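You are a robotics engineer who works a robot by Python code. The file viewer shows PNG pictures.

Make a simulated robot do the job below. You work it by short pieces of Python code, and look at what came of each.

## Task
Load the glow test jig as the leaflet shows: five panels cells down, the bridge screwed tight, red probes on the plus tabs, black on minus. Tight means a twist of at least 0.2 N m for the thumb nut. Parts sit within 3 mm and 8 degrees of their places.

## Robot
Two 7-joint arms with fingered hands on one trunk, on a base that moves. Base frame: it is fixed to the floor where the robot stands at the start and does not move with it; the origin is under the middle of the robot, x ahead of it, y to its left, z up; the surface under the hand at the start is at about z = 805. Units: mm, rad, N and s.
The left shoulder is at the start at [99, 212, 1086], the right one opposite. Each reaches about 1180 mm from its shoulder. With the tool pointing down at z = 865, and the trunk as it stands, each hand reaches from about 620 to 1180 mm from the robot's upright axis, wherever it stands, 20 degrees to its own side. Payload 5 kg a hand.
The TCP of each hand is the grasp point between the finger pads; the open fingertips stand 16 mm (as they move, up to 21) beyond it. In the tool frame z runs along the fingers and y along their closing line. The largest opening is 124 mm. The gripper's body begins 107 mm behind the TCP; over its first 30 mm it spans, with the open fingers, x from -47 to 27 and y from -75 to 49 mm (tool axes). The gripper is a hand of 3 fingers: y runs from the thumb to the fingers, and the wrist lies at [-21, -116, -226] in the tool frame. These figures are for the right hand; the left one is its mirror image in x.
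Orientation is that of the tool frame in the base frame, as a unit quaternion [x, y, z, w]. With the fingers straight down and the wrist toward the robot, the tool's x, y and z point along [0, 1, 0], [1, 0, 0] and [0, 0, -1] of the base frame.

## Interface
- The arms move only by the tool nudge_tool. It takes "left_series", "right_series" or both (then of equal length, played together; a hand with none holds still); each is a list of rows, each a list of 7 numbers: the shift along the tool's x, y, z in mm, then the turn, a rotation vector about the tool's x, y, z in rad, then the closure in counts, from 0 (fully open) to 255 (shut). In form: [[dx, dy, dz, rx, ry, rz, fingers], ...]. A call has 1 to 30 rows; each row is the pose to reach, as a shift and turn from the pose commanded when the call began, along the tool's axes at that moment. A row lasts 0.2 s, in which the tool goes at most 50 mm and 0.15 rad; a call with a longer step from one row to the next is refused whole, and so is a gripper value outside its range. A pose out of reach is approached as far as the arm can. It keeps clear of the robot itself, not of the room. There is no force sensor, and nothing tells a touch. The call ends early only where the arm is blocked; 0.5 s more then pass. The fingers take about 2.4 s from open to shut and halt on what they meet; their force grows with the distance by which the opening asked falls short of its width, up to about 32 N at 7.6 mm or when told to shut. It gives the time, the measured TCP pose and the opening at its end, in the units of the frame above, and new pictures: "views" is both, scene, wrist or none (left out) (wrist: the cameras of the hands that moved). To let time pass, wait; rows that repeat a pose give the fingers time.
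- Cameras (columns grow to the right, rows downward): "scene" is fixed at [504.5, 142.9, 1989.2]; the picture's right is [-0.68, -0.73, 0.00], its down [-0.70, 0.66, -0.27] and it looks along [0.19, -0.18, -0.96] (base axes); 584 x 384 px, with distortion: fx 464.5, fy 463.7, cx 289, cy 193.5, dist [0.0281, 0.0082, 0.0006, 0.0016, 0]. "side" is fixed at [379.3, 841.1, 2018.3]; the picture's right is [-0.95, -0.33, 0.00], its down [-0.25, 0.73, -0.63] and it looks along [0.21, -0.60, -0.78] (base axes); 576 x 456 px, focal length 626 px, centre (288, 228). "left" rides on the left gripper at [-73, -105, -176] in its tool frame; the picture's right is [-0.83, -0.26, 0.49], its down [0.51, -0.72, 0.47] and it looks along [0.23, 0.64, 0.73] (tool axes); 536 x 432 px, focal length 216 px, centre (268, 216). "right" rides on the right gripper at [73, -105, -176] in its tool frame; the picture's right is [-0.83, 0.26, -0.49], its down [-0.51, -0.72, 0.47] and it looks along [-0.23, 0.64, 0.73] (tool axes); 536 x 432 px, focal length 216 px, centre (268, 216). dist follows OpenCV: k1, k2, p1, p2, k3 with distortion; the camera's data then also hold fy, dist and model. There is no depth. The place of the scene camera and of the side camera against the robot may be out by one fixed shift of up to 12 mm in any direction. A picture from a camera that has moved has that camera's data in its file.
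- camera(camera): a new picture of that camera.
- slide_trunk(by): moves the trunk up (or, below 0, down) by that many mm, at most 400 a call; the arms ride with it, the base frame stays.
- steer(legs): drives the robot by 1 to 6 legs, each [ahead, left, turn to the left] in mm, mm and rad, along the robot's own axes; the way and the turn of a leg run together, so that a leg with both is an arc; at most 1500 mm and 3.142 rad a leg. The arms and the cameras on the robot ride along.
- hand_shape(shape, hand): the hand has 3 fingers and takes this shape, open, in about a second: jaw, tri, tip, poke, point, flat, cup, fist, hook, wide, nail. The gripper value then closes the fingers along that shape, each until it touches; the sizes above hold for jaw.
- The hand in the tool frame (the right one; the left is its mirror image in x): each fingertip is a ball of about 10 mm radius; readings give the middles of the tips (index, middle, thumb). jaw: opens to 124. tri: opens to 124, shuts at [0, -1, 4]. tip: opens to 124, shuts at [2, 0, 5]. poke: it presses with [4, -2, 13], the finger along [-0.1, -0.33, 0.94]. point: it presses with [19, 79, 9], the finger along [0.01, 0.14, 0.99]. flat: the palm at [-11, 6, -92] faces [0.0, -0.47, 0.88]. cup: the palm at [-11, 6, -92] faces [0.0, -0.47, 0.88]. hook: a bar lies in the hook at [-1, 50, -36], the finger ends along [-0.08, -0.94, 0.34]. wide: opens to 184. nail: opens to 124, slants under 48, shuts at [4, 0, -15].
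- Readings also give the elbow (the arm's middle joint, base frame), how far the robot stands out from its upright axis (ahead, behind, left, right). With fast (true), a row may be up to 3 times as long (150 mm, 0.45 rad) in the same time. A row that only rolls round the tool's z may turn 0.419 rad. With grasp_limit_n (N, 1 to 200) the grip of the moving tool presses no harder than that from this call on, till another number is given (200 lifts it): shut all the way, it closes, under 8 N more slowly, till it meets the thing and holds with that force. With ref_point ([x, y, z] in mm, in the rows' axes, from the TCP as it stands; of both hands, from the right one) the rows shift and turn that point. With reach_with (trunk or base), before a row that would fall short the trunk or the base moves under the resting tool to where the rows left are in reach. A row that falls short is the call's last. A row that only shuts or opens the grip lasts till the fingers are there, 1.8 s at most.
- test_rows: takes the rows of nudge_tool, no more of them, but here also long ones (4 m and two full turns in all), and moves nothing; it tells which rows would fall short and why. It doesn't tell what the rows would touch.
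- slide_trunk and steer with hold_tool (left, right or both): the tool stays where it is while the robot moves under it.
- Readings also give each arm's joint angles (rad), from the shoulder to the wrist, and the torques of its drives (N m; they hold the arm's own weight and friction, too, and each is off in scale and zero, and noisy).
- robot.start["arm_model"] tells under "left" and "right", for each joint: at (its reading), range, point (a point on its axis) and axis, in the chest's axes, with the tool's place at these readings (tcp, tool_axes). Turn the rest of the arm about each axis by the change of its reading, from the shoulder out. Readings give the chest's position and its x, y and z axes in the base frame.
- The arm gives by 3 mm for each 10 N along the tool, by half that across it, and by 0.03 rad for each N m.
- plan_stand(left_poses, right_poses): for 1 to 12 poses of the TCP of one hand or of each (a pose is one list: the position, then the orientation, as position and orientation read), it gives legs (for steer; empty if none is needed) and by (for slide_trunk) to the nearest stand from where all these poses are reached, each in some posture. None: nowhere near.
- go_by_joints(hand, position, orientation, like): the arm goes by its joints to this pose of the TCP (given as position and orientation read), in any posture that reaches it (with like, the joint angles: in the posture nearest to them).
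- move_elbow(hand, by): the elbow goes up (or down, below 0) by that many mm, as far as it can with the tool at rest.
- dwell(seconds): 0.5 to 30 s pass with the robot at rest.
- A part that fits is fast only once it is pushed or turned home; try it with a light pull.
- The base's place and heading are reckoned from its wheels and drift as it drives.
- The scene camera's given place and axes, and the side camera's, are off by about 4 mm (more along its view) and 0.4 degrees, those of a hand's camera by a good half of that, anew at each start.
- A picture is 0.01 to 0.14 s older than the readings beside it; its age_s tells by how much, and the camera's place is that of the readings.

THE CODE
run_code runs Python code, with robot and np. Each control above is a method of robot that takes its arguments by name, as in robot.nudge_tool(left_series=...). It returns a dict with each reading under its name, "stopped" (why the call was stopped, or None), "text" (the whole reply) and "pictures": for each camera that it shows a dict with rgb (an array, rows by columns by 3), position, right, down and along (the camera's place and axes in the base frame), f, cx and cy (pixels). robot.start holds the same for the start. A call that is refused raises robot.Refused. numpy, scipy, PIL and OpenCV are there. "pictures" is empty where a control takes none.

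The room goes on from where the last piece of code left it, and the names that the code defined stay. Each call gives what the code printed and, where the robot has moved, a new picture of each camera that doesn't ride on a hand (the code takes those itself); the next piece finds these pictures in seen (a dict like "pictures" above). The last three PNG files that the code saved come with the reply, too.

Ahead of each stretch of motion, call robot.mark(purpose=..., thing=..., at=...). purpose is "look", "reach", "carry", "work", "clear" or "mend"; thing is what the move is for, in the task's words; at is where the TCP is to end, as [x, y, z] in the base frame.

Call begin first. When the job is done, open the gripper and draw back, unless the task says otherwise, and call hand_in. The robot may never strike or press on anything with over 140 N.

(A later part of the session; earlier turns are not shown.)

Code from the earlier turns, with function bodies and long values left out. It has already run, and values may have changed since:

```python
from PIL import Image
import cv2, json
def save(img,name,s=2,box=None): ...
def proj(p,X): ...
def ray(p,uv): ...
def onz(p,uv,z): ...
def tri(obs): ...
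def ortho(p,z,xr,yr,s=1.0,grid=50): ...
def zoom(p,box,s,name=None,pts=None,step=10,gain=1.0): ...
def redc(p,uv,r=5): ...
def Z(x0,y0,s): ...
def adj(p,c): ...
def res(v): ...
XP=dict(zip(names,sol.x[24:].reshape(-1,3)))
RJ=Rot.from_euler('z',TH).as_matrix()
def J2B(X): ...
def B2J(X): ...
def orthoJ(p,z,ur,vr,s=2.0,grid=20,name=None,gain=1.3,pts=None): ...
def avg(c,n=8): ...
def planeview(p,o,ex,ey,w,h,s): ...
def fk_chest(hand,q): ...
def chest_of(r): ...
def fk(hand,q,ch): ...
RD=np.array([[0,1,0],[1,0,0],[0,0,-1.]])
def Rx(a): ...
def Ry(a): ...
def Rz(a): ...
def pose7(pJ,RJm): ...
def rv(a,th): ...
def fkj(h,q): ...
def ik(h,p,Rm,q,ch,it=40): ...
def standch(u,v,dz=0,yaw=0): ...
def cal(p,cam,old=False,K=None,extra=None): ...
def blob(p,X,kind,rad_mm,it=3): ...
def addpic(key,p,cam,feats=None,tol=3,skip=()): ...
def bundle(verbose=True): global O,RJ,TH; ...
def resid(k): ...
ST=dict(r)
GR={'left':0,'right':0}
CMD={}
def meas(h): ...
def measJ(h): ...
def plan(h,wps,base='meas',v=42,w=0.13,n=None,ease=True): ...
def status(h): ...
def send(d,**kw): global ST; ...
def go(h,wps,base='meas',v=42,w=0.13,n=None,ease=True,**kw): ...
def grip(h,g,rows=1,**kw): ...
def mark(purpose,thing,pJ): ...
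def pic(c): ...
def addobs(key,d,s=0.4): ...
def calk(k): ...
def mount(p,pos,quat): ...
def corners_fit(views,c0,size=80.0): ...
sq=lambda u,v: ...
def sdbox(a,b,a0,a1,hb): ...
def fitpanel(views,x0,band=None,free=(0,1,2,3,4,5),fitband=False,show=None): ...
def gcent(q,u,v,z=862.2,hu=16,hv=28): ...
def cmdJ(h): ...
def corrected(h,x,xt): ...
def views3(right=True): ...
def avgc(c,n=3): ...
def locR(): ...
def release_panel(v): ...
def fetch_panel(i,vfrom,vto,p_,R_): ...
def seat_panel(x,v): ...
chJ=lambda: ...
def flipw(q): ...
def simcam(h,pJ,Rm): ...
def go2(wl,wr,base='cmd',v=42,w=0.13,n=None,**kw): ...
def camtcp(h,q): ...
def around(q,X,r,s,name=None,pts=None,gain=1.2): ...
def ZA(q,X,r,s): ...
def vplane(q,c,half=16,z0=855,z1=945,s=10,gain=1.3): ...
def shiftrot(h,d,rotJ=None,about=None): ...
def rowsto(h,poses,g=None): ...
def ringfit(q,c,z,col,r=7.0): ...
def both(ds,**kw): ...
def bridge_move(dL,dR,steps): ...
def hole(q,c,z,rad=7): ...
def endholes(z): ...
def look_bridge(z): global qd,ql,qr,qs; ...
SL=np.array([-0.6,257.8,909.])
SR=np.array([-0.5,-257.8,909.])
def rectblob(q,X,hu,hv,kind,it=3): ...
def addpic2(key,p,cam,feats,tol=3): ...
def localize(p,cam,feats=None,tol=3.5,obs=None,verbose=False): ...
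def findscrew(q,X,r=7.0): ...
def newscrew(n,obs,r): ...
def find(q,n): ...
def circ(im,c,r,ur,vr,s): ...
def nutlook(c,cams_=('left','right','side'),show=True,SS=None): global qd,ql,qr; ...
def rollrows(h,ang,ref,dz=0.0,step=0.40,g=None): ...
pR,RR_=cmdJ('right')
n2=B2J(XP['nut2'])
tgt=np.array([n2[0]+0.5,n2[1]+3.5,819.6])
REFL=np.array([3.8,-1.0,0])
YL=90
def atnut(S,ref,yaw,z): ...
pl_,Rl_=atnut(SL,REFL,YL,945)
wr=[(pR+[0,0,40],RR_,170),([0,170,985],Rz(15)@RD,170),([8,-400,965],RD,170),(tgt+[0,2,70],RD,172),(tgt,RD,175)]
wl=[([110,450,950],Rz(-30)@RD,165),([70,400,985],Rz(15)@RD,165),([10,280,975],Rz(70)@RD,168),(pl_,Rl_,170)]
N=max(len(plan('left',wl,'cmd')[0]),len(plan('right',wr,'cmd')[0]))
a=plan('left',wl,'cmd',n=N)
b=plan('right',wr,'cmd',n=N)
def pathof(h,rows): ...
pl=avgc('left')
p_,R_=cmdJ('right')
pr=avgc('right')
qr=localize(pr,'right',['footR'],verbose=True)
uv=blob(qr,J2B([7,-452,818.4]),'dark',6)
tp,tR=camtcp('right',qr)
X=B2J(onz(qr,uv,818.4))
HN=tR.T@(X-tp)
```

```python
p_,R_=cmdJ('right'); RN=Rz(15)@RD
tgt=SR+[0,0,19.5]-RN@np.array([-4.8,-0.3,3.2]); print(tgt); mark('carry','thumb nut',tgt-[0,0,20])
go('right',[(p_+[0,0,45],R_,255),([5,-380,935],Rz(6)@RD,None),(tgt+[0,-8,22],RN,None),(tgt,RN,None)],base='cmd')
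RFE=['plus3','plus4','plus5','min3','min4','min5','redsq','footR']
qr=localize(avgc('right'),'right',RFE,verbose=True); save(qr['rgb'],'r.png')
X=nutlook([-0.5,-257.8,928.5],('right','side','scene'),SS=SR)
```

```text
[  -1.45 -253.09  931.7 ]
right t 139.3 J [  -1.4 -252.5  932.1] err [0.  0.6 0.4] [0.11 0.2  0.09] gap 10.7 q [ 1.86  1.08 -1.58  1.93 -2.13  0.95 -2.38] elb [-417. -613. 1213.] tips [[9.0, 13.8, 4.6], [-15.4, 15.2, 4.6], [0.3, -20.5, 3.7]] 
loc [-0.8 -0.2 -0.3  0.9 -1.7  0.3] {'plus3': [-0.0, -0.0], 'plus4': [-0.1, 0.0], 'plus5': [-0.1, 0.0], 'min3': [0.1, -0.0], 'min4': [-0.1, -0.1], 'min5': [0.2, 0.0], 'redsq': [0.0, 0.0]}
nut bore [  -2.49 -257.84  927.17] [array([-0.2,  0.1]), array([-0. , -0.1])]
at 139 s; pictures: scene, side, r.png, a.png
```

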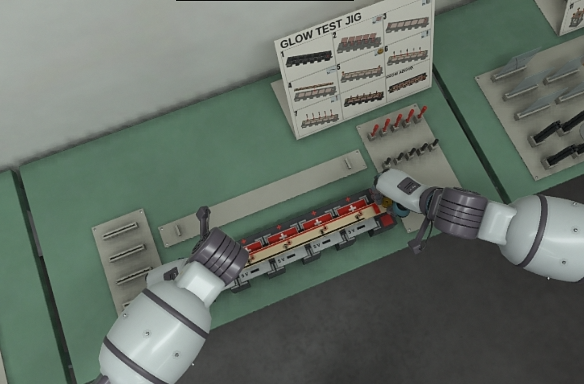

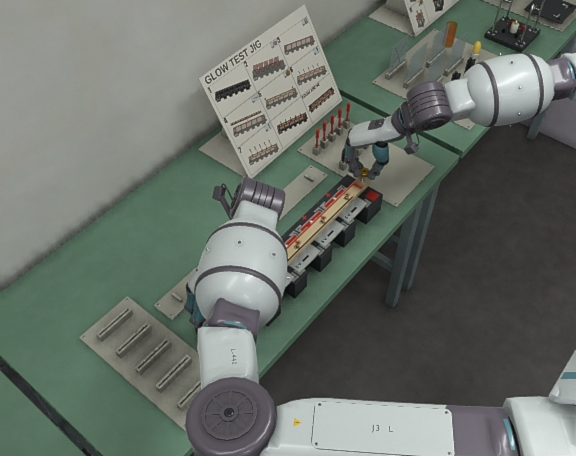

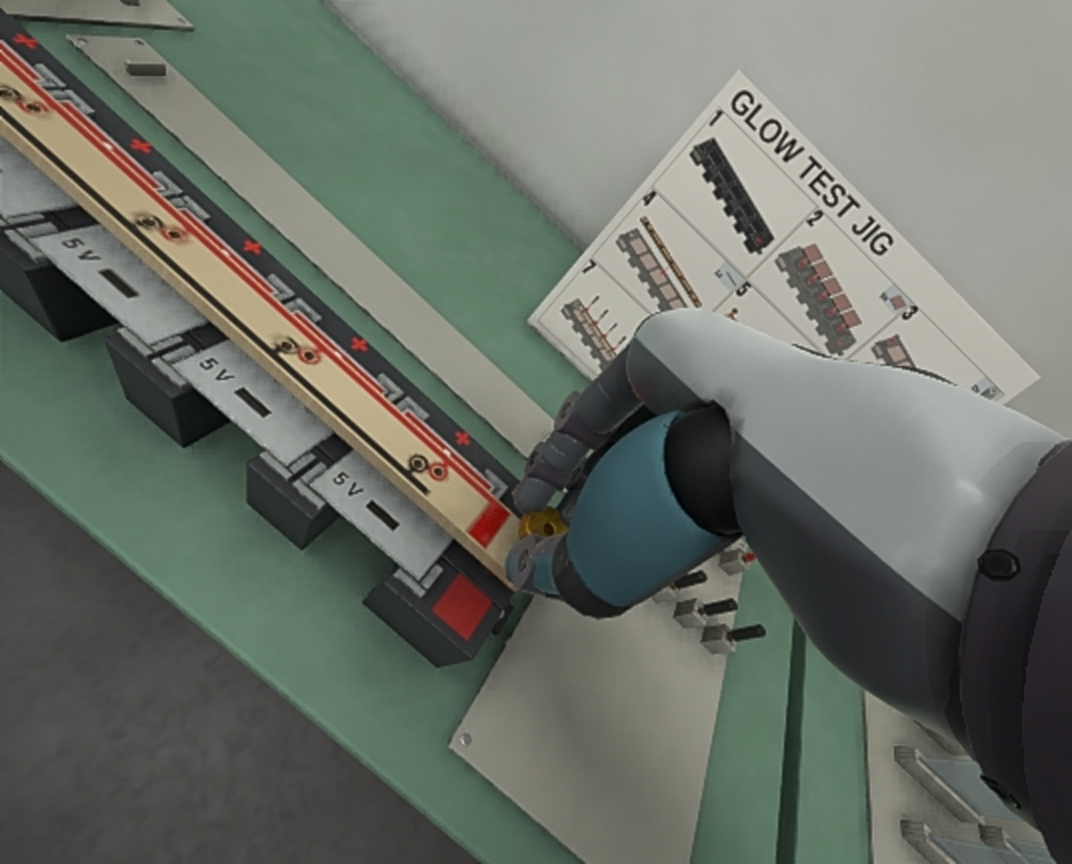

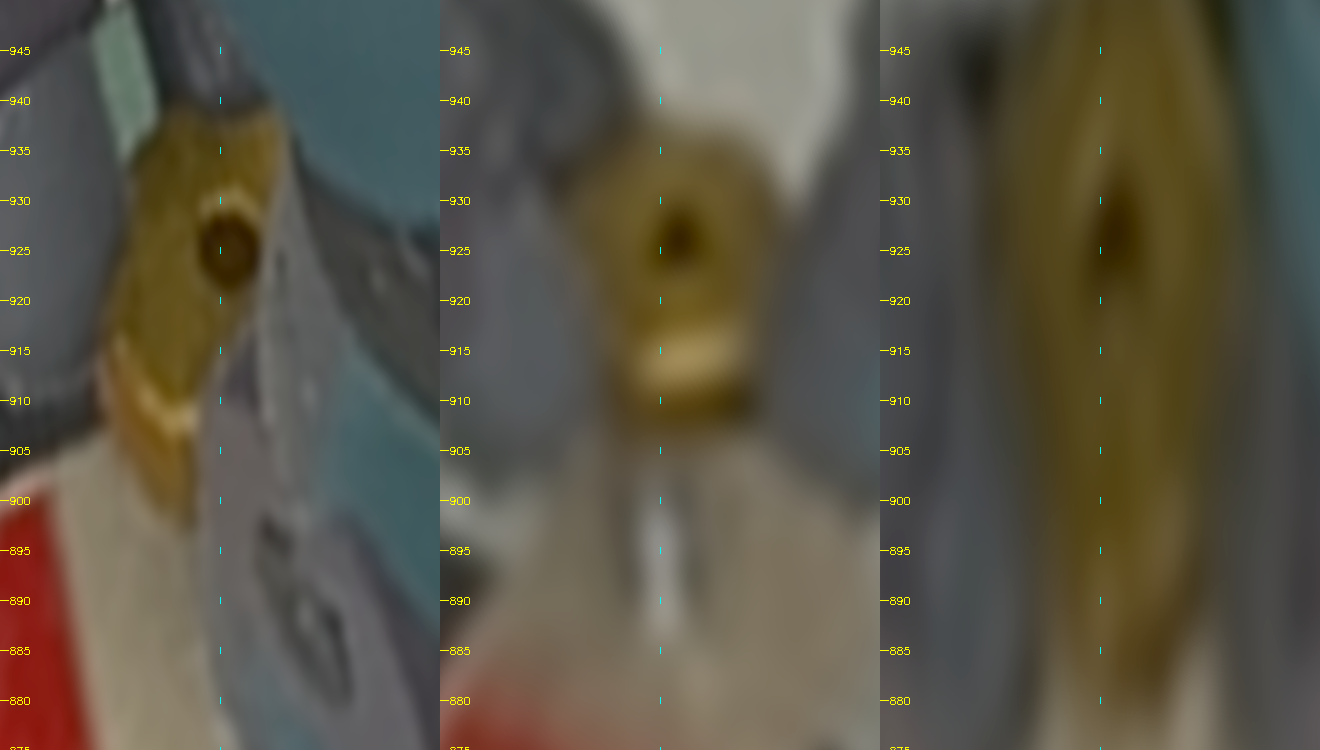

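```python
p_,R_=shiftrot('right',[1.9,0.1,-1]); mark('carry','thumb nut',p_-[0,0,18])
send({'right':rowsto('right',[(p_-[0,0,d],R_) for d in (0,1.5,3.5,6.5)])})
X=nutlook([-0.5,-257.8,920],('right','side','scene'),SS=SR)
```

```text
right t 140.3 J [   0.5 -253.4  923.3] err [ 0.  -0.4 -0.9] [0.11 0.2  0.09] gap 12.4 q [ 1.85  1.08 -1.58  1.92 -2.14  0.94 -2.38] elb [-422. -615. 1207.] tips [[8.4, 12.7, 5.9], [-15.4, 15.2, 4.6], [0.3, -20.5, 3.7]] 
nut bore [   0.19 -257.84  921.12] [array([0.1, 0.3]), array([ 0.1, -0.1]), array([-0.2, -0. ])]
at 140 s; pictures: scene, side, a.png
```

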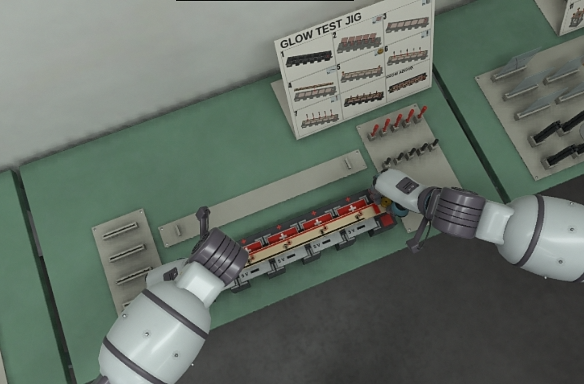

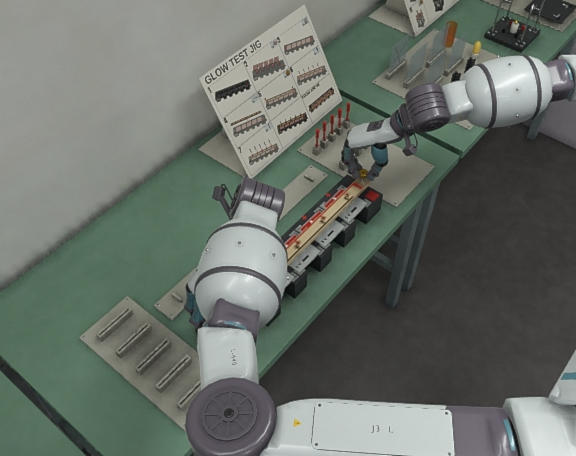

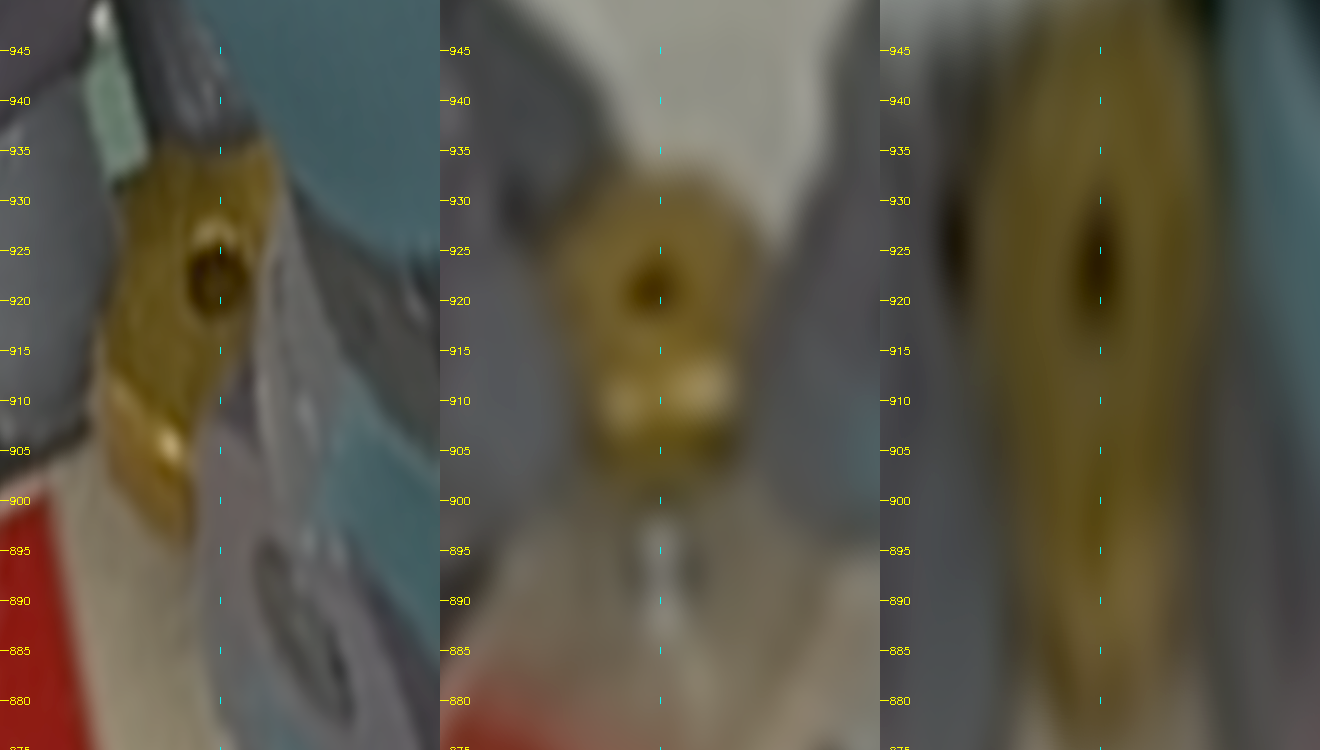

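```python
p_,R_=shiftrot('right',[-0.6,0,0])
send({'right':rowsto('right',[(p_-[0,0,d],R_) for d in (0.5,2.5,5)])})
X=nutlook([-0.5,-257.8,915.5],('right','side','scene'),SS=SR)
```

```text
right t 141.2 J [  -0.8 -253.2  918.6] err [-0.6 -0.3 -0.6] [0.11 0.2  0.09] gap 12.2 q [ 1.84  1.08 -1.58  1.92 -2.14  0.93 -2.37] elb [-418. -614. 1205.] tips [[8.4, 12.7, 5.9], [-15.4, 15.2, 4.6], [-1.2, -21.1, 3.9]] 
nut bore [   0.15 -257.67  915.27] [array([ 0.3, -0.2]), array([0.1, 0.1])]
at 141 s; pictures: scene, side, a.png
```

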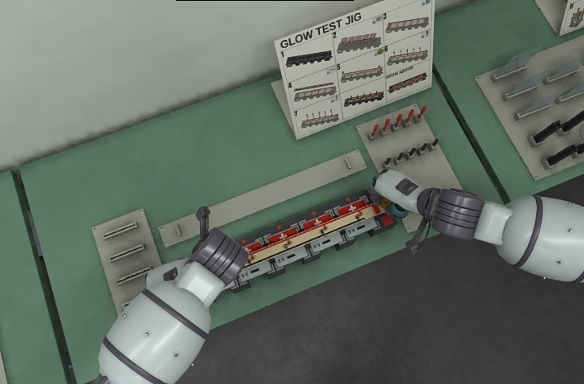

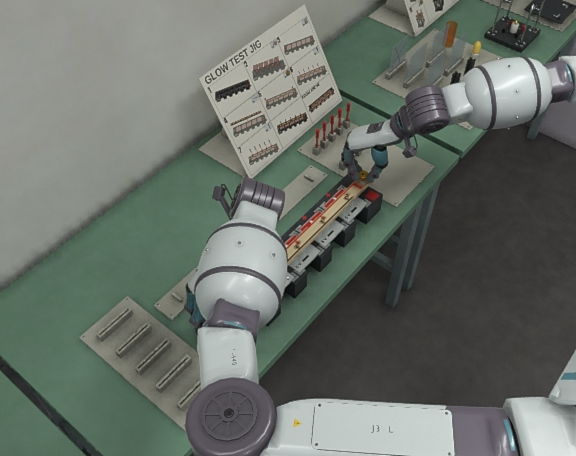

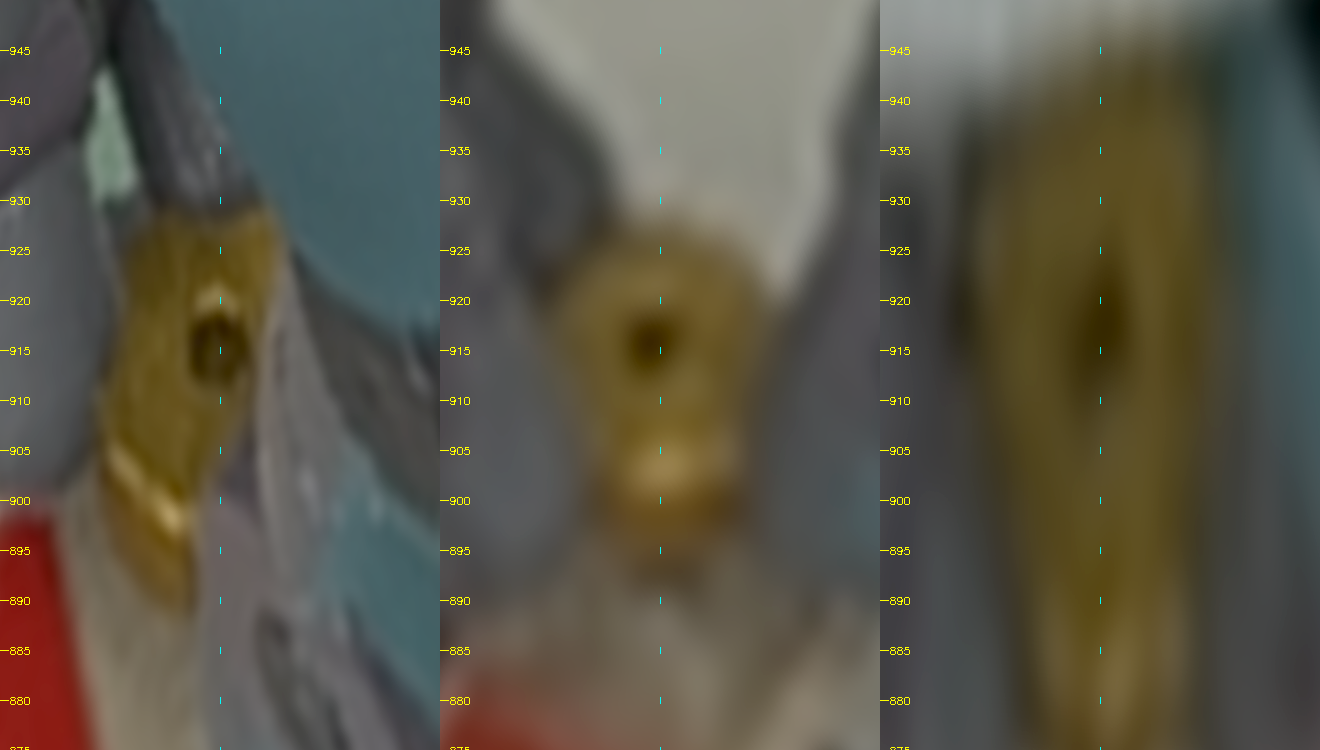

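```python
pl=avgc('left'); ql=localize(pl,'left',['plus1','plus2'],verbose=True); tp,tR=camtcp('left',ql); print('left tcp',tp,cmdJ('left')[0],measJ('left')[0],'nut in tool',tR.T@(np.array([SL[0],SL[1],908.7])-tp))
Image.fromarray(orthoJ(ql,908.7,(-20,20),(238,278),12,5,pts=[SL[:2]])).save('b.png')
pL,RL=cmdJ('left'); pR,RR_=cmdJ('right'); offL=0.5*(tp+measJ('left')[0])-pL; print(offL)
pt,_=atnut(SL,REFL,YL,909.6); pt=pt-offL*[1,1,0.5]
mark('reach','thumb nut',pt)
go2([(pt+[0,0,15],RL,172),(pt,RL,175)],[(pR-[0,0,7.6],RR_,255)],n=5)
grip('left',255,rows=4,grasp_limit_n=14)
REFR=np.array([-4.4,-0.8,0])
for h,ref in(('left',REFL),('right',REFR)):
    for a in (180,230,270,300):
        print(h,a,robot.test_rows(**{h+'_series':rollrows(h,np.radians(a),ref,0.8)[0]},ref_point=list(ref))['text'].split('\n')[0][:300])
```

```text
loc [-0.6 -0.9  0.7  3.1 -2.4 -0.1] {'plus1': [0.0, 0.0]}
left tcp [  2.89 259.05 945.23] [  3.2 258.8 945. ] [  2.89 257.72 945.7 ] nut in tool [ 3.54 -1.55 36.52]
[-0.31 -0.41  0.47]
left t 143.1 J [  3.1 257.5 908.5] err [-0.4 -1.7 -0.9] [ 0.38 -0.17  0.27] gap 40.2 q [ 2.03  0.66 -1.82  1.66  1.2  -1.88  2.56] elb [-281.  481. 1243.] tips [[-9.3, 29.1, 4.9], [15.0, 29.0, 4.1], [0.2, -30.5, 4.0]] 
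right t 143.1 J [  -0.4 -253.3  911.5] err [-0.2 -0.3 -0.1] [0.05 0.1  0.09] gap 13.0 q [ 1.86  1.08 -1.61  1.92 -2.15  0.92 -2.36] elb [-417. -612. 1206.] tips [[8.4, 12.7, 5.9], [-15.4, 15.2, 4.6], [-1.2, -21.1, 3.9]] 
left t 145.3 J [  3.2 257.3 908.4] err [-0.4 -1.9 -1. ] [ 0.38 -0.17  0.27] gap 16.8 q [ 2.03  0.66 -1.82  1.66  1.2  -1.88  2.56] elb [-281.  481. 1243.] tips [[-8.0, 13.7, 4.9], [15.1, 17.8, 4.2], [0.5, -20.2, 3.4]] 
left 180 every row is in reach
left 230 every row is in reach
left 270 every row is in reach
left 300 every row is in reach
right 180 every row is in reach
right 230 every row is in reach
right 270 every row is in reach
right 300 every row is in reach
at 145 s; pictures: scene, side, b.png
```

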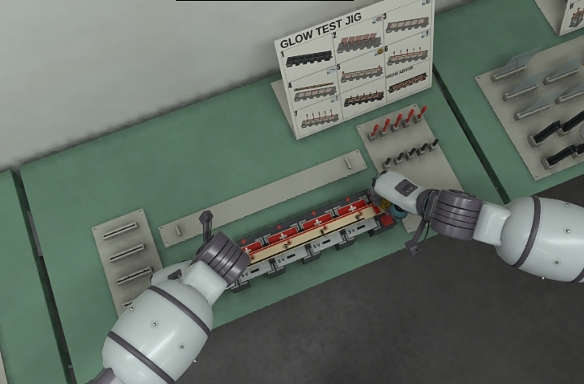

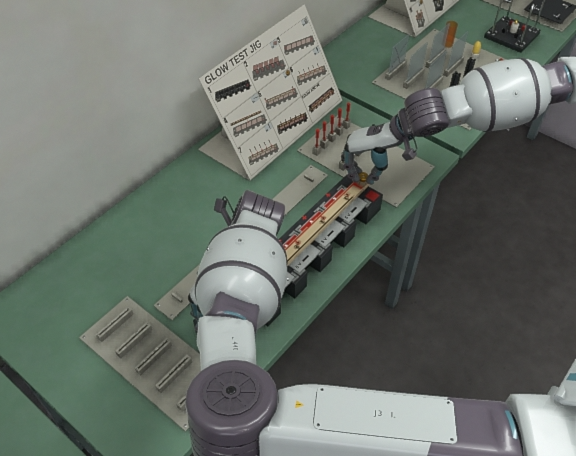

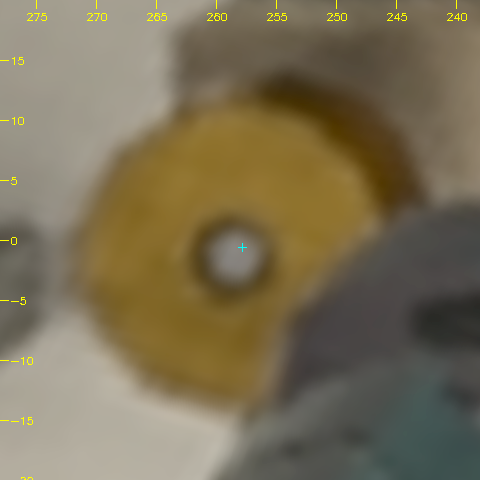

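```python
REF={'left':np.array([3.8,-0.8,0]),'right':np.array([-4.4,-0.8,0])}
def rollposes(h,deg,dz=0.0,n=30,g=None,ease=True):
    """turn clockwise (deg>0) about the upright through the nut's axis"""
    p,Rm=cmdJ(h); c=p+Rm@REF[h]; wt=np.ones(n)
    if ease: wt[0]=wt[-1]=0.7
    t=np.cumsum(wt)/wt.sum(); out=[]
    for k in t:
        D=Rz(-deg*k); out.append((c+D@(p-c)+[0,0,dz*k],D@Rm,GR[h] if g is None else g))
    return out
def rowsU(h,poses):
    """like rowsto, with rotation vectors unwrapped past half a turn"""
    rows,c,g=rowsto(h,poses); prev=np.zeros(3)
    for r in rows:
        v=np.array(r[3:6]); a=np.linalg.norm(v)
        if a>1e-6:
            alt=v*(a-2*np.pi)/a
            if np.linalg.norm(alt-prev)<np.linalg.norm(v-prev): v=alt
        r[3:6]=list(map(float,v)); prev=v
    return rows,c,g
def owncam(tag):
    ims=[]
    for h in('left','right'):
        p=avgc(h); c=(262,261) if h=='left' else (274,261)
        ims.append(zoom(p,(c[0]-22,c[1]-22,c[0]+22,c[1]+22),12,None,None,10,1.3))
    NUTP[tag]=np.hstack(ims); Image.fromarray(np.vstack(list(NUTP.values())[-2:])).save('a.png')
NUTP={}; owncam(0)
d={'left':rowsU('left',rollposes('left',248,0.0)),'right':rowsU('right',rollposes('right',248,-0.6))}
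print(robot.test_rows(left_series=d['left'][0],right_series=d['right'][0])['text'].split('\n')[0])
T0={h:ST[h+'_joint torques'] for h in REF}
mark('work','thumb nuts',B2J(d['right'][1][0]))
send(d); owncam(1); print(ST['left_joint torques'],ST['right_joint torques'])
```

```text
every row is in reach
left t 151.7 J [ -3.4 262.6 909.4] err [-0.9  0.9  0. ] [-0.1   0.05  0.3 ] gap 15.4 q [ 2.    0.65 -1.78  1.2   2.14 -1.74 -2.23] elb [-278.  478. 1233.] tips [[-9.0, 13.4, 3.4], [15.5, 17.5, 4.4], [-0.6, -20.6, 3.4]] 
right t 151.7 J [  -3.8 -260.2  910.7] err [-0.  -0.8 -0.3] [-0.01  0.26 -0.01] gap 12.1 q [ 2.09  0.76 -1.93  1.29 -0.79  1.42  1.28] elb [-304. -514. 1257.] tips [[9.0, 11.6, 4.5], [-15.3, 14.3, 5.2], [1.4, -20.9, 3.4]] 
[48.5, -0.02, 15.15, 1.45, 1.49, -0.58, -0.15] [42.53, -2.65, 21.3, 1.25, 1.27, -0.5, -0.06]
at 152 s; pictures: scene, side, a.png
```

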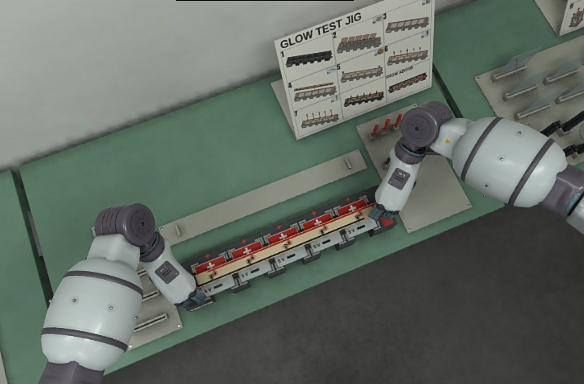

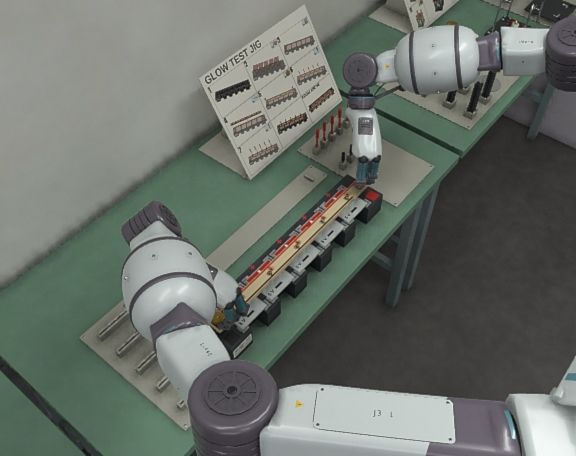

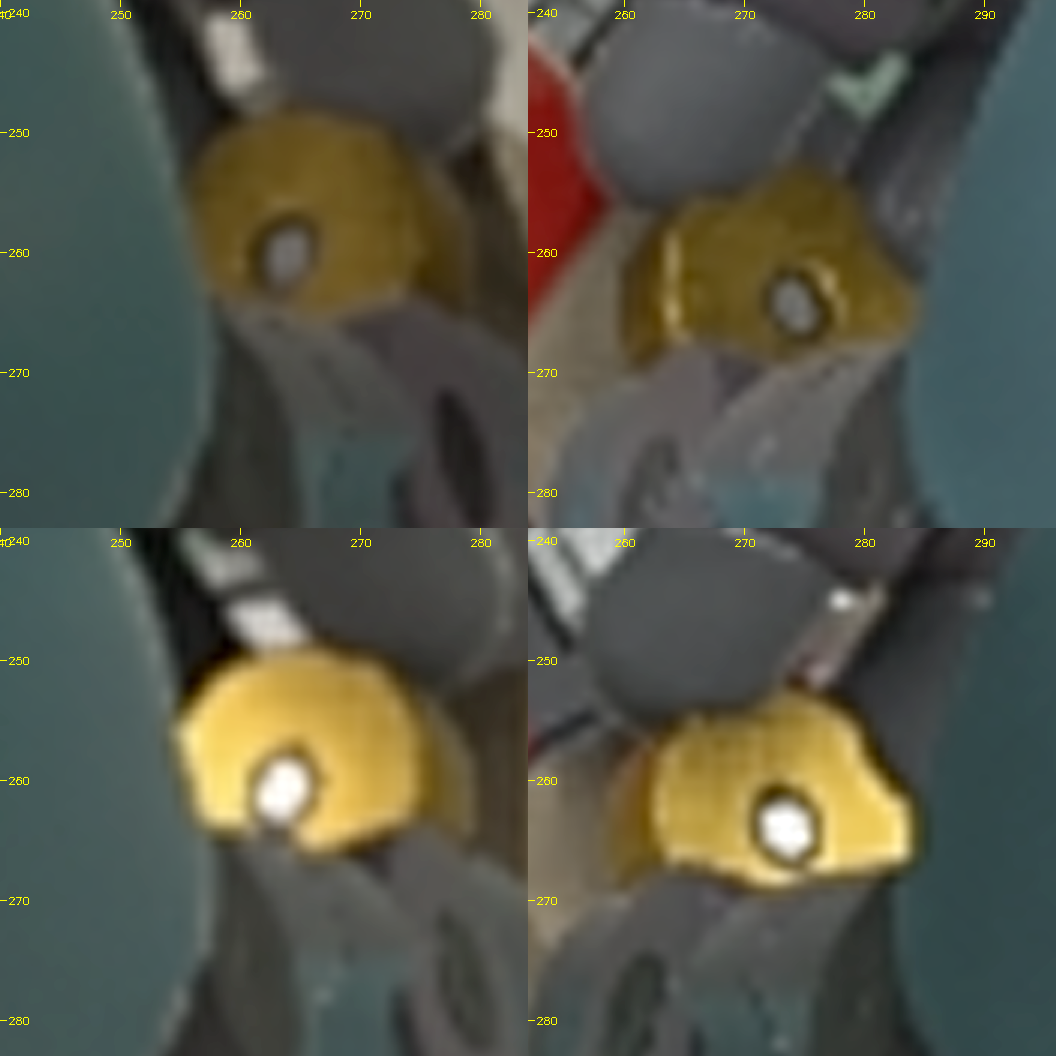

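```python
def windback(deg,z={'left':910.3,'right':910.5},hands=('left','right')):
    d={}
    for h in hands:
        p,Rm=cmdJ(h); n=int(np.ceil(deg/17))+1
        ps_=rollposes(h,-deg,0,n,182); ps_=[(np.r_[a[:2],z[h]],b,c) for a,b,c in ps_]
        d[h]=rowsU(h,ps_)
    mark('work','thumb nuts',B2J(d[hands[-1]][1][0]))
    send({h:([[0,0,0,0,0,0,182]],CMD[h],182) for h in hands})
    send(d,fast=True)
def nutheights(tag,hands=('left','right')):
    ims=[]
    for h in hands:
        S=SL if h=='left' else SR
        q=localize(avgc(h,5),h,['plus1','plus2','min1'] if h=='left' else ['plus3','plus4','plus5','min3','min4','min5','redsq'])
        NQ[(tag,h)]=q; ims.append(vplane(q,S,18,880,930,12)[0])
    qd=avgc('side',5); NQ[(tag,'side')]=qd; ims.append(vplane(qd,SR,18,880,930,12)[0])
    NH[tag]=np.hstack(ims); Image.fromarray(np.vstack([v for v in list(NH.values())[-2:] if v.shape==NH[tag].shape])).save('a.png')
NQ={};NH={}
windback(248); nutheights(1)
```

```text
left t 153.2 J [ -3.5 262.  909.8] err [-1.   0.4  0.4] [0.15 0.06 0.46] gap 35.7 q [ 2.    0.65 -1.79  1.2   2.14 -1.75 -2.22] elb [-276.  477. 1232.] tips [[-8.5, 27.7, 5.0], [14.7, 27.1, 4.0], [0.1, -28.7, 4.5]] 
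right t 153.2 J [  -4.3 -258.2  909.1] err [-0.5  1.3 -1.9] [0.15 0.21 0.1 ] gap 34.7 q [ 2.09  0.76 -1.93  1.29 -0.79  1.42  1.28] elb [-304. -514. 1257.] tips [[8.1, 27.3, 4.8], [-15.1, 27.9, 5.2], [0.9, -29.9, 3.6]] 
left t 157.2 J [  1.4 258.5 910.6] err [-2.1 -0.7  0.3] [ 0.17 -0.32  0.27] gap 35.8 q [ 2.03  0.66 -1.82  1.67  1.2  -1.87  2.57] elb [-281.  483. 1244.] tips [[-8.5, 27.7, 5.0], [14.7, 27.1, 4.0], [0.1, -28.7, 4.5]] 
right t 157.2 J [   0.  -252.7  909.4] err [ 0.2  0.2 -1.1] [-0.31 -0.1   0.09] gap 35.1 q [ 2.29  1.   -2.17  1.92 -2.13  0.71 -2.17] elb [-390. -594. 1306.] tips [[8.1, 27.3, 4.8], [-15.1, 27.9, 5.2], [0.8, -27.6, 4.1]]
at 157 s; pictures: scene, side, a.png
```

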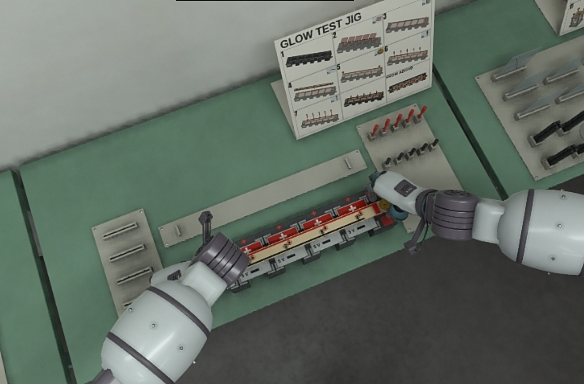

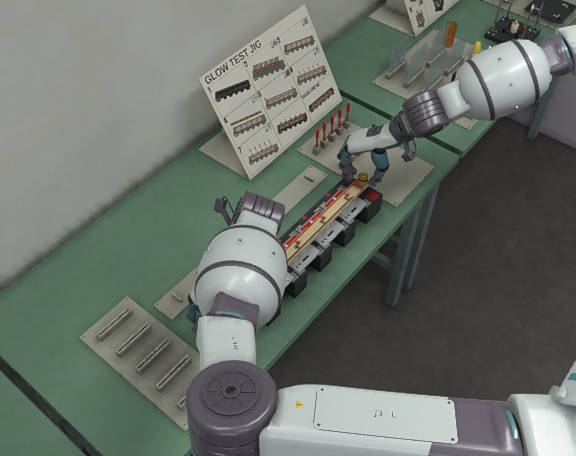

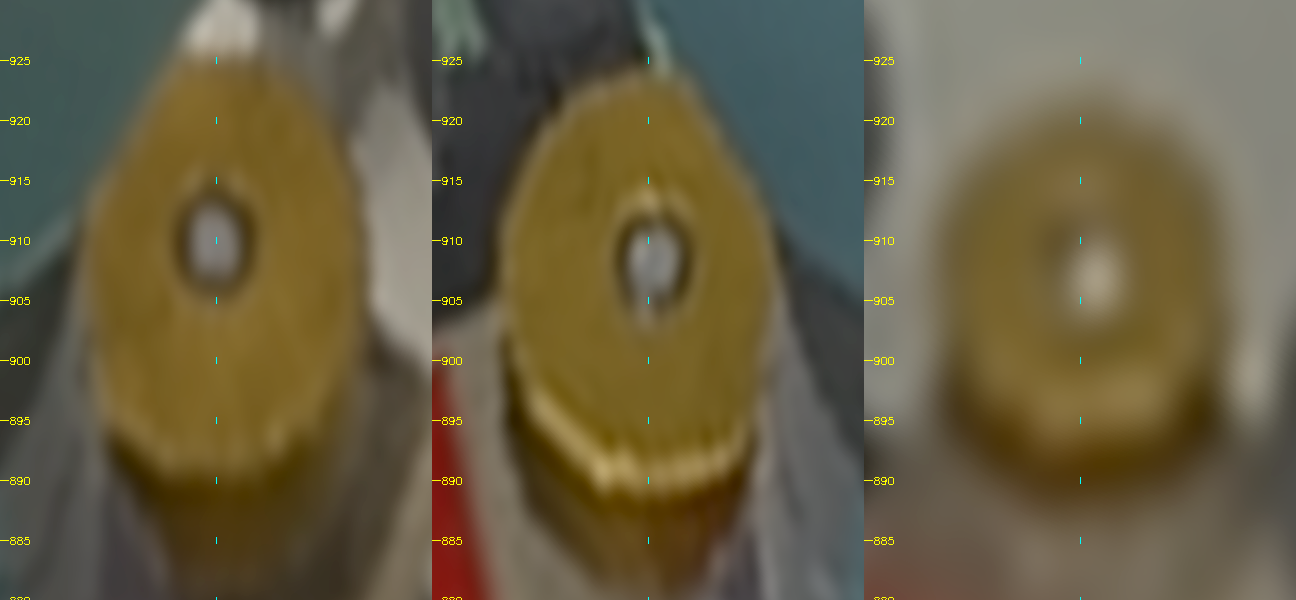

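```python
def stroke(deg=248,hands=('left','right'),lim=14,dz=-0.6):
    mark('work','thumb nuts',cmdJ(hands[-1])[0])
    send({h:([[0,0,0,0,0,0,255]]*4,CMD[h],255) for h in hands},grasp_limit_n=lim)
    send({h:rowsU(h,rollposes(h,deg,dz,int(np.ceil(deg/8.4)))) for h in hands})
    print([ST[h+'_joint torques'] for h in hands])
stroke(); owncam(2)
windback(248); nutheights(2)
```

```text
left t 159.5 J [  1.9 258.7 910.4] err [-1.6 -0.5  0.1] [ 0.27 -0.19 -0.09] gap 14.9 q [ 2.03  0.66 -1.82  1.67  1.2  -1.87  2.56] elb [-281.  483. 1244.] tips [[-7.4, 13.8, 5.1], [16.7, 14.5, 5.4], [-0.9, -21.2, 2.8]] 
right t 159.5 J [   0.4 -252.5  908.7] err [ 0.5  0.5 -1.8] [ 0.05  0.1  -0.16] gap 13.6 q [ 2.28  1.   -2.17  1.92 -2.13  0.7  -2.17] elb [-390. -594. 1306.] tips [[7.8, 11.8, 4.9], [-16.1, 15.4, 4.9], [0.1, -20.7, 2.7]] 
left t 166.7 J [ -3.  260.  910.1] err [-0.5 -1.6  0.4] [0.51 0.02 0.3 ] gap 14.6 q [ 1.99  0.64 -1.78  1.19  2.14 -1.75 -2.22] elb [-275.  474. 1232.] tips [[-7.4, 13.8, 5.1], [15.4, 13.3, 4.9], [0.2, -21.6, 2.4]] 
right t 166.7 J [  -6.3 -262.3  908.7] err [-2.5 -2.8 -1.2] [-0.07  0.61 -0.25] gap 14.0 q [ 2.04  0.77 -1.86  1.29 -0.83  1.44  1.31] elb [-308. -519. 1248.] tips [[7.6, 11.1, 3.6], [-16.1, 15.8, 4.7], [-0.3, -19.2, 2.7]] 
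[[48.84, 2.19, 14.82, -0.07, 0.55, -1.27, -0.06], [46.89, -5.3, 23.48, 3.47, 2.44, -1.77, -0.33]]
left t 168.2 J [ -3.4 261.5 909.7] err [-0.9 -0.2  0. ] [0.41 0.07 0.3 ] gap 35.8 q [ 1.99  0.64 -1.78  1.19  2.14 -1.75 -2.23] elb [-274.  474. 1232.] tips [[-8.5, 26.0, 4.8], [16.4, 28.6, 5.1], [0.3, -29.4, 3.2]] 
right t 168.2 J [  -4.4 -260.1  909.5] err [-0.6 -0.7 -0.4] [ 0.05  0.16 -0.01] gap 36.2 q [ 2.04  0.77 -1.86  1.29 -0.83  1.44  1.3 ] elb [-308. -518. 1247.] tips [[8.2, 28.3, 3.0], [-16.4, 27.4, 4.9], [0.1, -30.2, 3.6]] 
left t 172.8 J [  0.5 257.6 910.3] err [-3.  -1.6  0. ] [0.32 0.17 0.16] gap 35.8 q [ 2.05  0.66 -1.84  1.67  1.22 -1.87  2.57] elb [-279.  478. 1249.] tips [[-8.5, 26.0, 4.8], [14.9, 27.4, 5.1], [0.3, -29.4, 3.2]] 
right t 172.8 J [   0.5 -253.   909.5] err [ 0.7  0.  -1. ] [0. 0. 0.] gap 37.2 q [ 2.3   1.   -2.17  1.92 -2.12  0.71 -2.17] elb [-395. -599. 1307.] tips [[8.2, 28.3, 3.0], [-16.4, 27.4, 4.9], [0.7, -28.3, 3.1]]
at 173 s; pictures: scene, side, a.png
```

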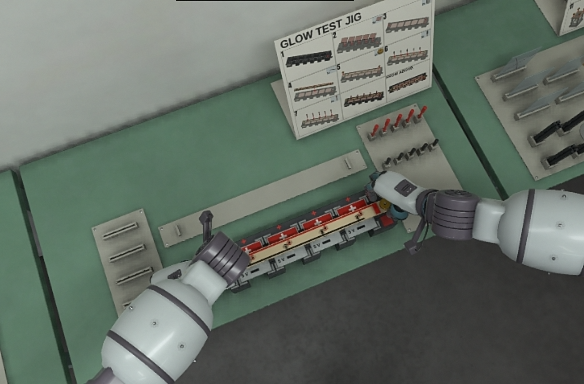

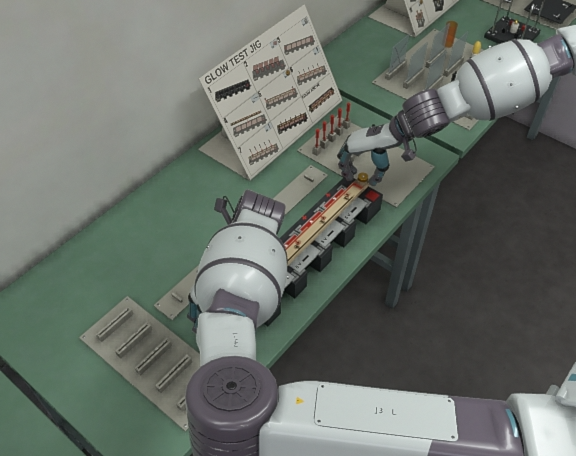

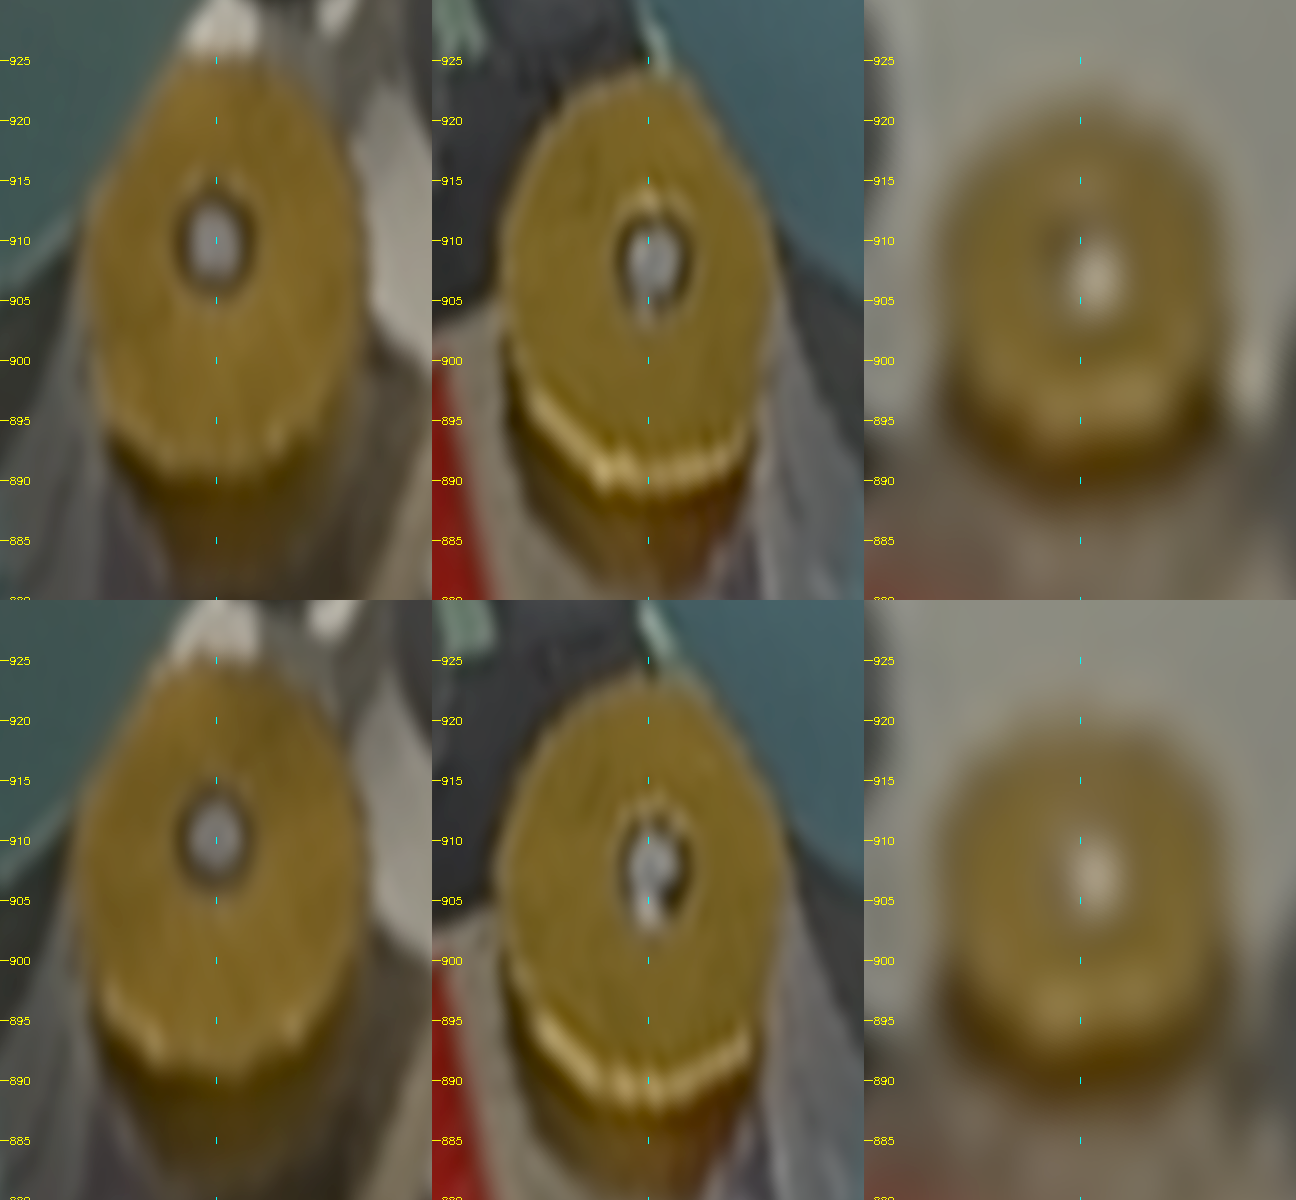

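```python
def tipvsrim(tag,h):
    q=NQ[(tag,h)]; S=SL if h=='left' else SR
    cj=B2J(q['position']); d=np.array([S[0]-cj[0],S[1]-cj[1],0]); d/=np.linalg.norm(d); ex=np.array([d[1],-d[0],0])
    im=planeview(dict(q,rgb=q['rgb'].astype(np.float32)),J2B(np.array([S[0],S[1],930])-ex*18),RJ@ex,np.array([0,0,-1.]),36,50,10); zz=930-np.arange(im.shape[0])/10
    b=im[:,160:200,2].mean(1); m=(zz>903)&(zz<915); w=np.clip(b[m]-(b[m].max()+b[m].min())/2,0,None); tip=(w*zz[m]).sum()/w.sum()
    r=im[:,140:220,0].mean(1); g=np.gradient(cv2.GaussianBlur(r[:,None],(0,0),5)[:,0]); m=(zz>886)&(zz<894); rim=zz[m][np.argmin(g[m])]
    return round(tip,2),round(rim,2),round(tip-rim,2)
for t in (1,2): print(t,tipvsrim(t,'left'),tipvsrim(t,'right'))
def wrench(h,ta,tb):
    """wrench (J axes, about the TCP) that the hand puts on the nut, from the change of the drive torques"""
    ch=chJ(); tp,Rt,Jm,pts=fkj(h,ST[h+'_joint angles']); Jm=Jm.copy(); Jm[:3]*=0.3
    sg=np.array([0.8,0.6,0.4,0.4,0.08,0.08,0.04]); A=Jm.T/sg[:,None]; w=np.linalg.lstsq(A,(np.array(ta)-np.array(tb))/sg,rcond=None)[0]
    cov=np.linalg.inv(A.T@A); ez=ch[1].T@[0,0,1.]
    return np.round(ch[1]@w[:3],1),np.round(ch[1]@w[3:],2),round(float(np.sqrt(ez@cov[3:,3:]@ez)),2)
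hands=('left','right'); mark('work','thumb nuts',cmdJ('right')[0])
send({h:([[0,0,0,0,0,0,255]]*4,CMD[h],255) for h in hands},grasp_limit_n=20)
send({h:rowsU(h,rollposes(h,124,-0.3,15)) for h in hands}); print([ST[h+'_joint torques'] for h in hands])
```

```text
1 (np.float64(909.77), np.float64(890.7), np.float64(19.07)) (np.float64(908.24), np.float64(889.4), np.float64(18.84))
2 (np.float64(910.34), np.float64(891.0), np.float64(19.34)) (np.float64(907.11), np.float64(888.2), np.float64(18.91))
left t 175.6 J [  3.4 258.2 910.7] err [-0.1 -1.   0.4] [0.32 0.17 0.16] gap 14.5 q [ 2.05  0.66 -1.84  1.66  1.22 -1.87  2.57] elb [-279.  480. 1249.] tips [[-8.2, 15.3, 4.6], [14.7, 15.8, 5.0], [-1.0, -19.6, 4.1]] 
right t 175.6 J [   0.4 -253.   909.1] err [ 0.6 -0.  -1.4] [0. 0. 0.] gap 15.5 q [ 2.3   1.   -2.17  1.92 -2.13  0.71 -2.17] elb [-395. -599. 1307.] tips [[8.7, 12.2, 4.7], [-15.1, 15.0, 4.0], [-0.6, -21.3, 3.1]] 
left t 179.1 J [ -3.5 252.9 909.1] err [-1.8 -1.9 -0.9] [ 0.28 -0.36  0.09] gap 14.5 q [ 2.26  1.01 -2.11  1.86  1.35 -0.58  0.36] elb [-404.  603. 1295.] tips [[-8.1, 12.8, 3.5], [16.5, 16.4, 5.2], [-1.9, -19.8, 3.4]] 
right t 179.1 J [   4.8 -260.7  908.9] err [ 0.6 -1.1 -1.3] [ 0.   -0.11 -0.21] gap 15.4 q [ 2.17  0.59 -2.03  1.55 -1.63  1.81 -0.31] elb [-258. -449. 1295.] tips [[9.0, 12.9, 5.2], [-16.1, 17.4, 4.2], [0.7, -20.6, 3.6]] 
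[[36.18, -3.65, 17.24, -1.65, -0.72, 1.56, -0.2], [47.04, -4.25, 21.73, 2.56, 0.23, 1.07, -0.19]]
at 179 s; pictures: scene, side
```

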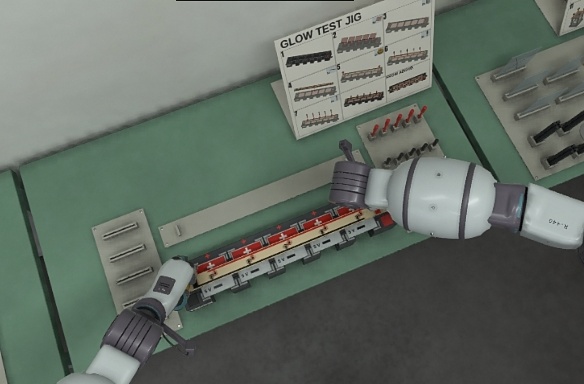

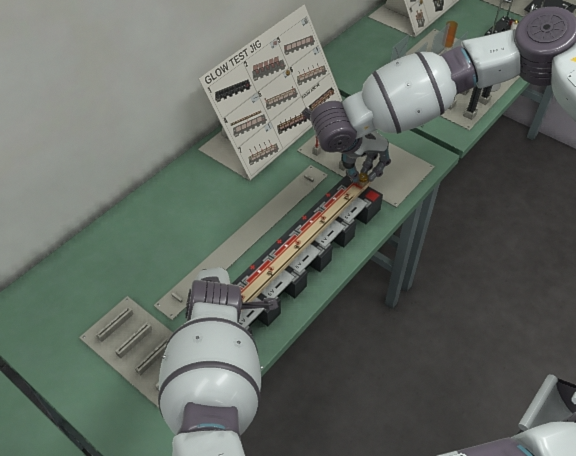

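```python
send({h:rowsU(h,rollposes(h,124,-0.3,15)) for h in hands}); TA={h:ST[h+'_joint torques'] for h in hands}; owncam(3)
send({h:([[0,0,0,0,0,0,182]],CMD[h],182) for h in hands}); TB={h:ST[h+'_joint torques'] for h in hands}
for h in hands: print(h,TA[h],TB[h],wrench(h,TA[h],TB[h]))
```

```text
left t 182.6 J [ -3.3 263.5 908.5] err [-0.8  1.8 -1.2] [-0.09 -0.21  0.14] gap 14.1 q [ 2.01  0.65 -1.8   1.2   2.15 -1.74 -2.24] elb [-278.  477. 1233.] tips [[-9.1, 12.1, 3.5], [16.5, 16.4, 5.2], [-1.1, -18.6, 3.3]] 
right t 182.6 J [  -5.2 -260.5  908.5] err [-1.4 -1.1 -1.4] [-0.07  0.61 -0.37] gap 14.2 q [ 2.07  0.77 -1.91  1.29 -0.8   1.43  1.3 ] elb [-304. -516. 1255.] tips [[9.6, 12.4, 4.6], [-16.0, 15.0, 4.3], [0.7, -21.3, 2.6]] 
left t 184.2 J [ -2.8 260.4 909.5] err [-0.3 -1.2 -0.2] [-0.05 -0.1   0.3 ] gap 36.2 q [ 2.01  0.64 -1.8   1.2   2.15 -1.74 -2.23] elb [-276.  477. 1231.] tips [[-8.1, 26.3, 5.0], [15.6, 27.4, 4.9], [0.2, -28.7, 3.1]] 
right t 184.2 J [  -3.8 -258.8  909.2] err [-0.   0.6 -0.7] [ 0.15  0.21 -0.01] gap 33.9 q [ 2.07  0.77 -1.91  1.29 -0.8   1.43  1.29] elb [-304. -516. 1255.] tips [[8.7, 26.9, 5.1], [-16.2, 27.6, 4.3], [0.2, -28.5, 3.9]] 
left [48.35, -4.48, 16.3, 2.05, 1.64, 0.61, -0.4] [47.48, 1.19, 14.42, -0.03, 0.71, -0.94, -0.02] (array([ 1.8, -7.9, -0.8]), array([ 0.34, -0.36, -0.19]), 0.12)
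right [47.55, -6.27, 24.9, 2.22, 2.87, -1.2, -0.3] [45.27, -0.58, 21.04, 1.22, 1.3, 0.22, -0.15] (array([6.5, 7.9, 1.6]), array([-0.06,  0.8 ,  0.23]), 0.19)
at 184 s; pictures: scene, side, a.png
```

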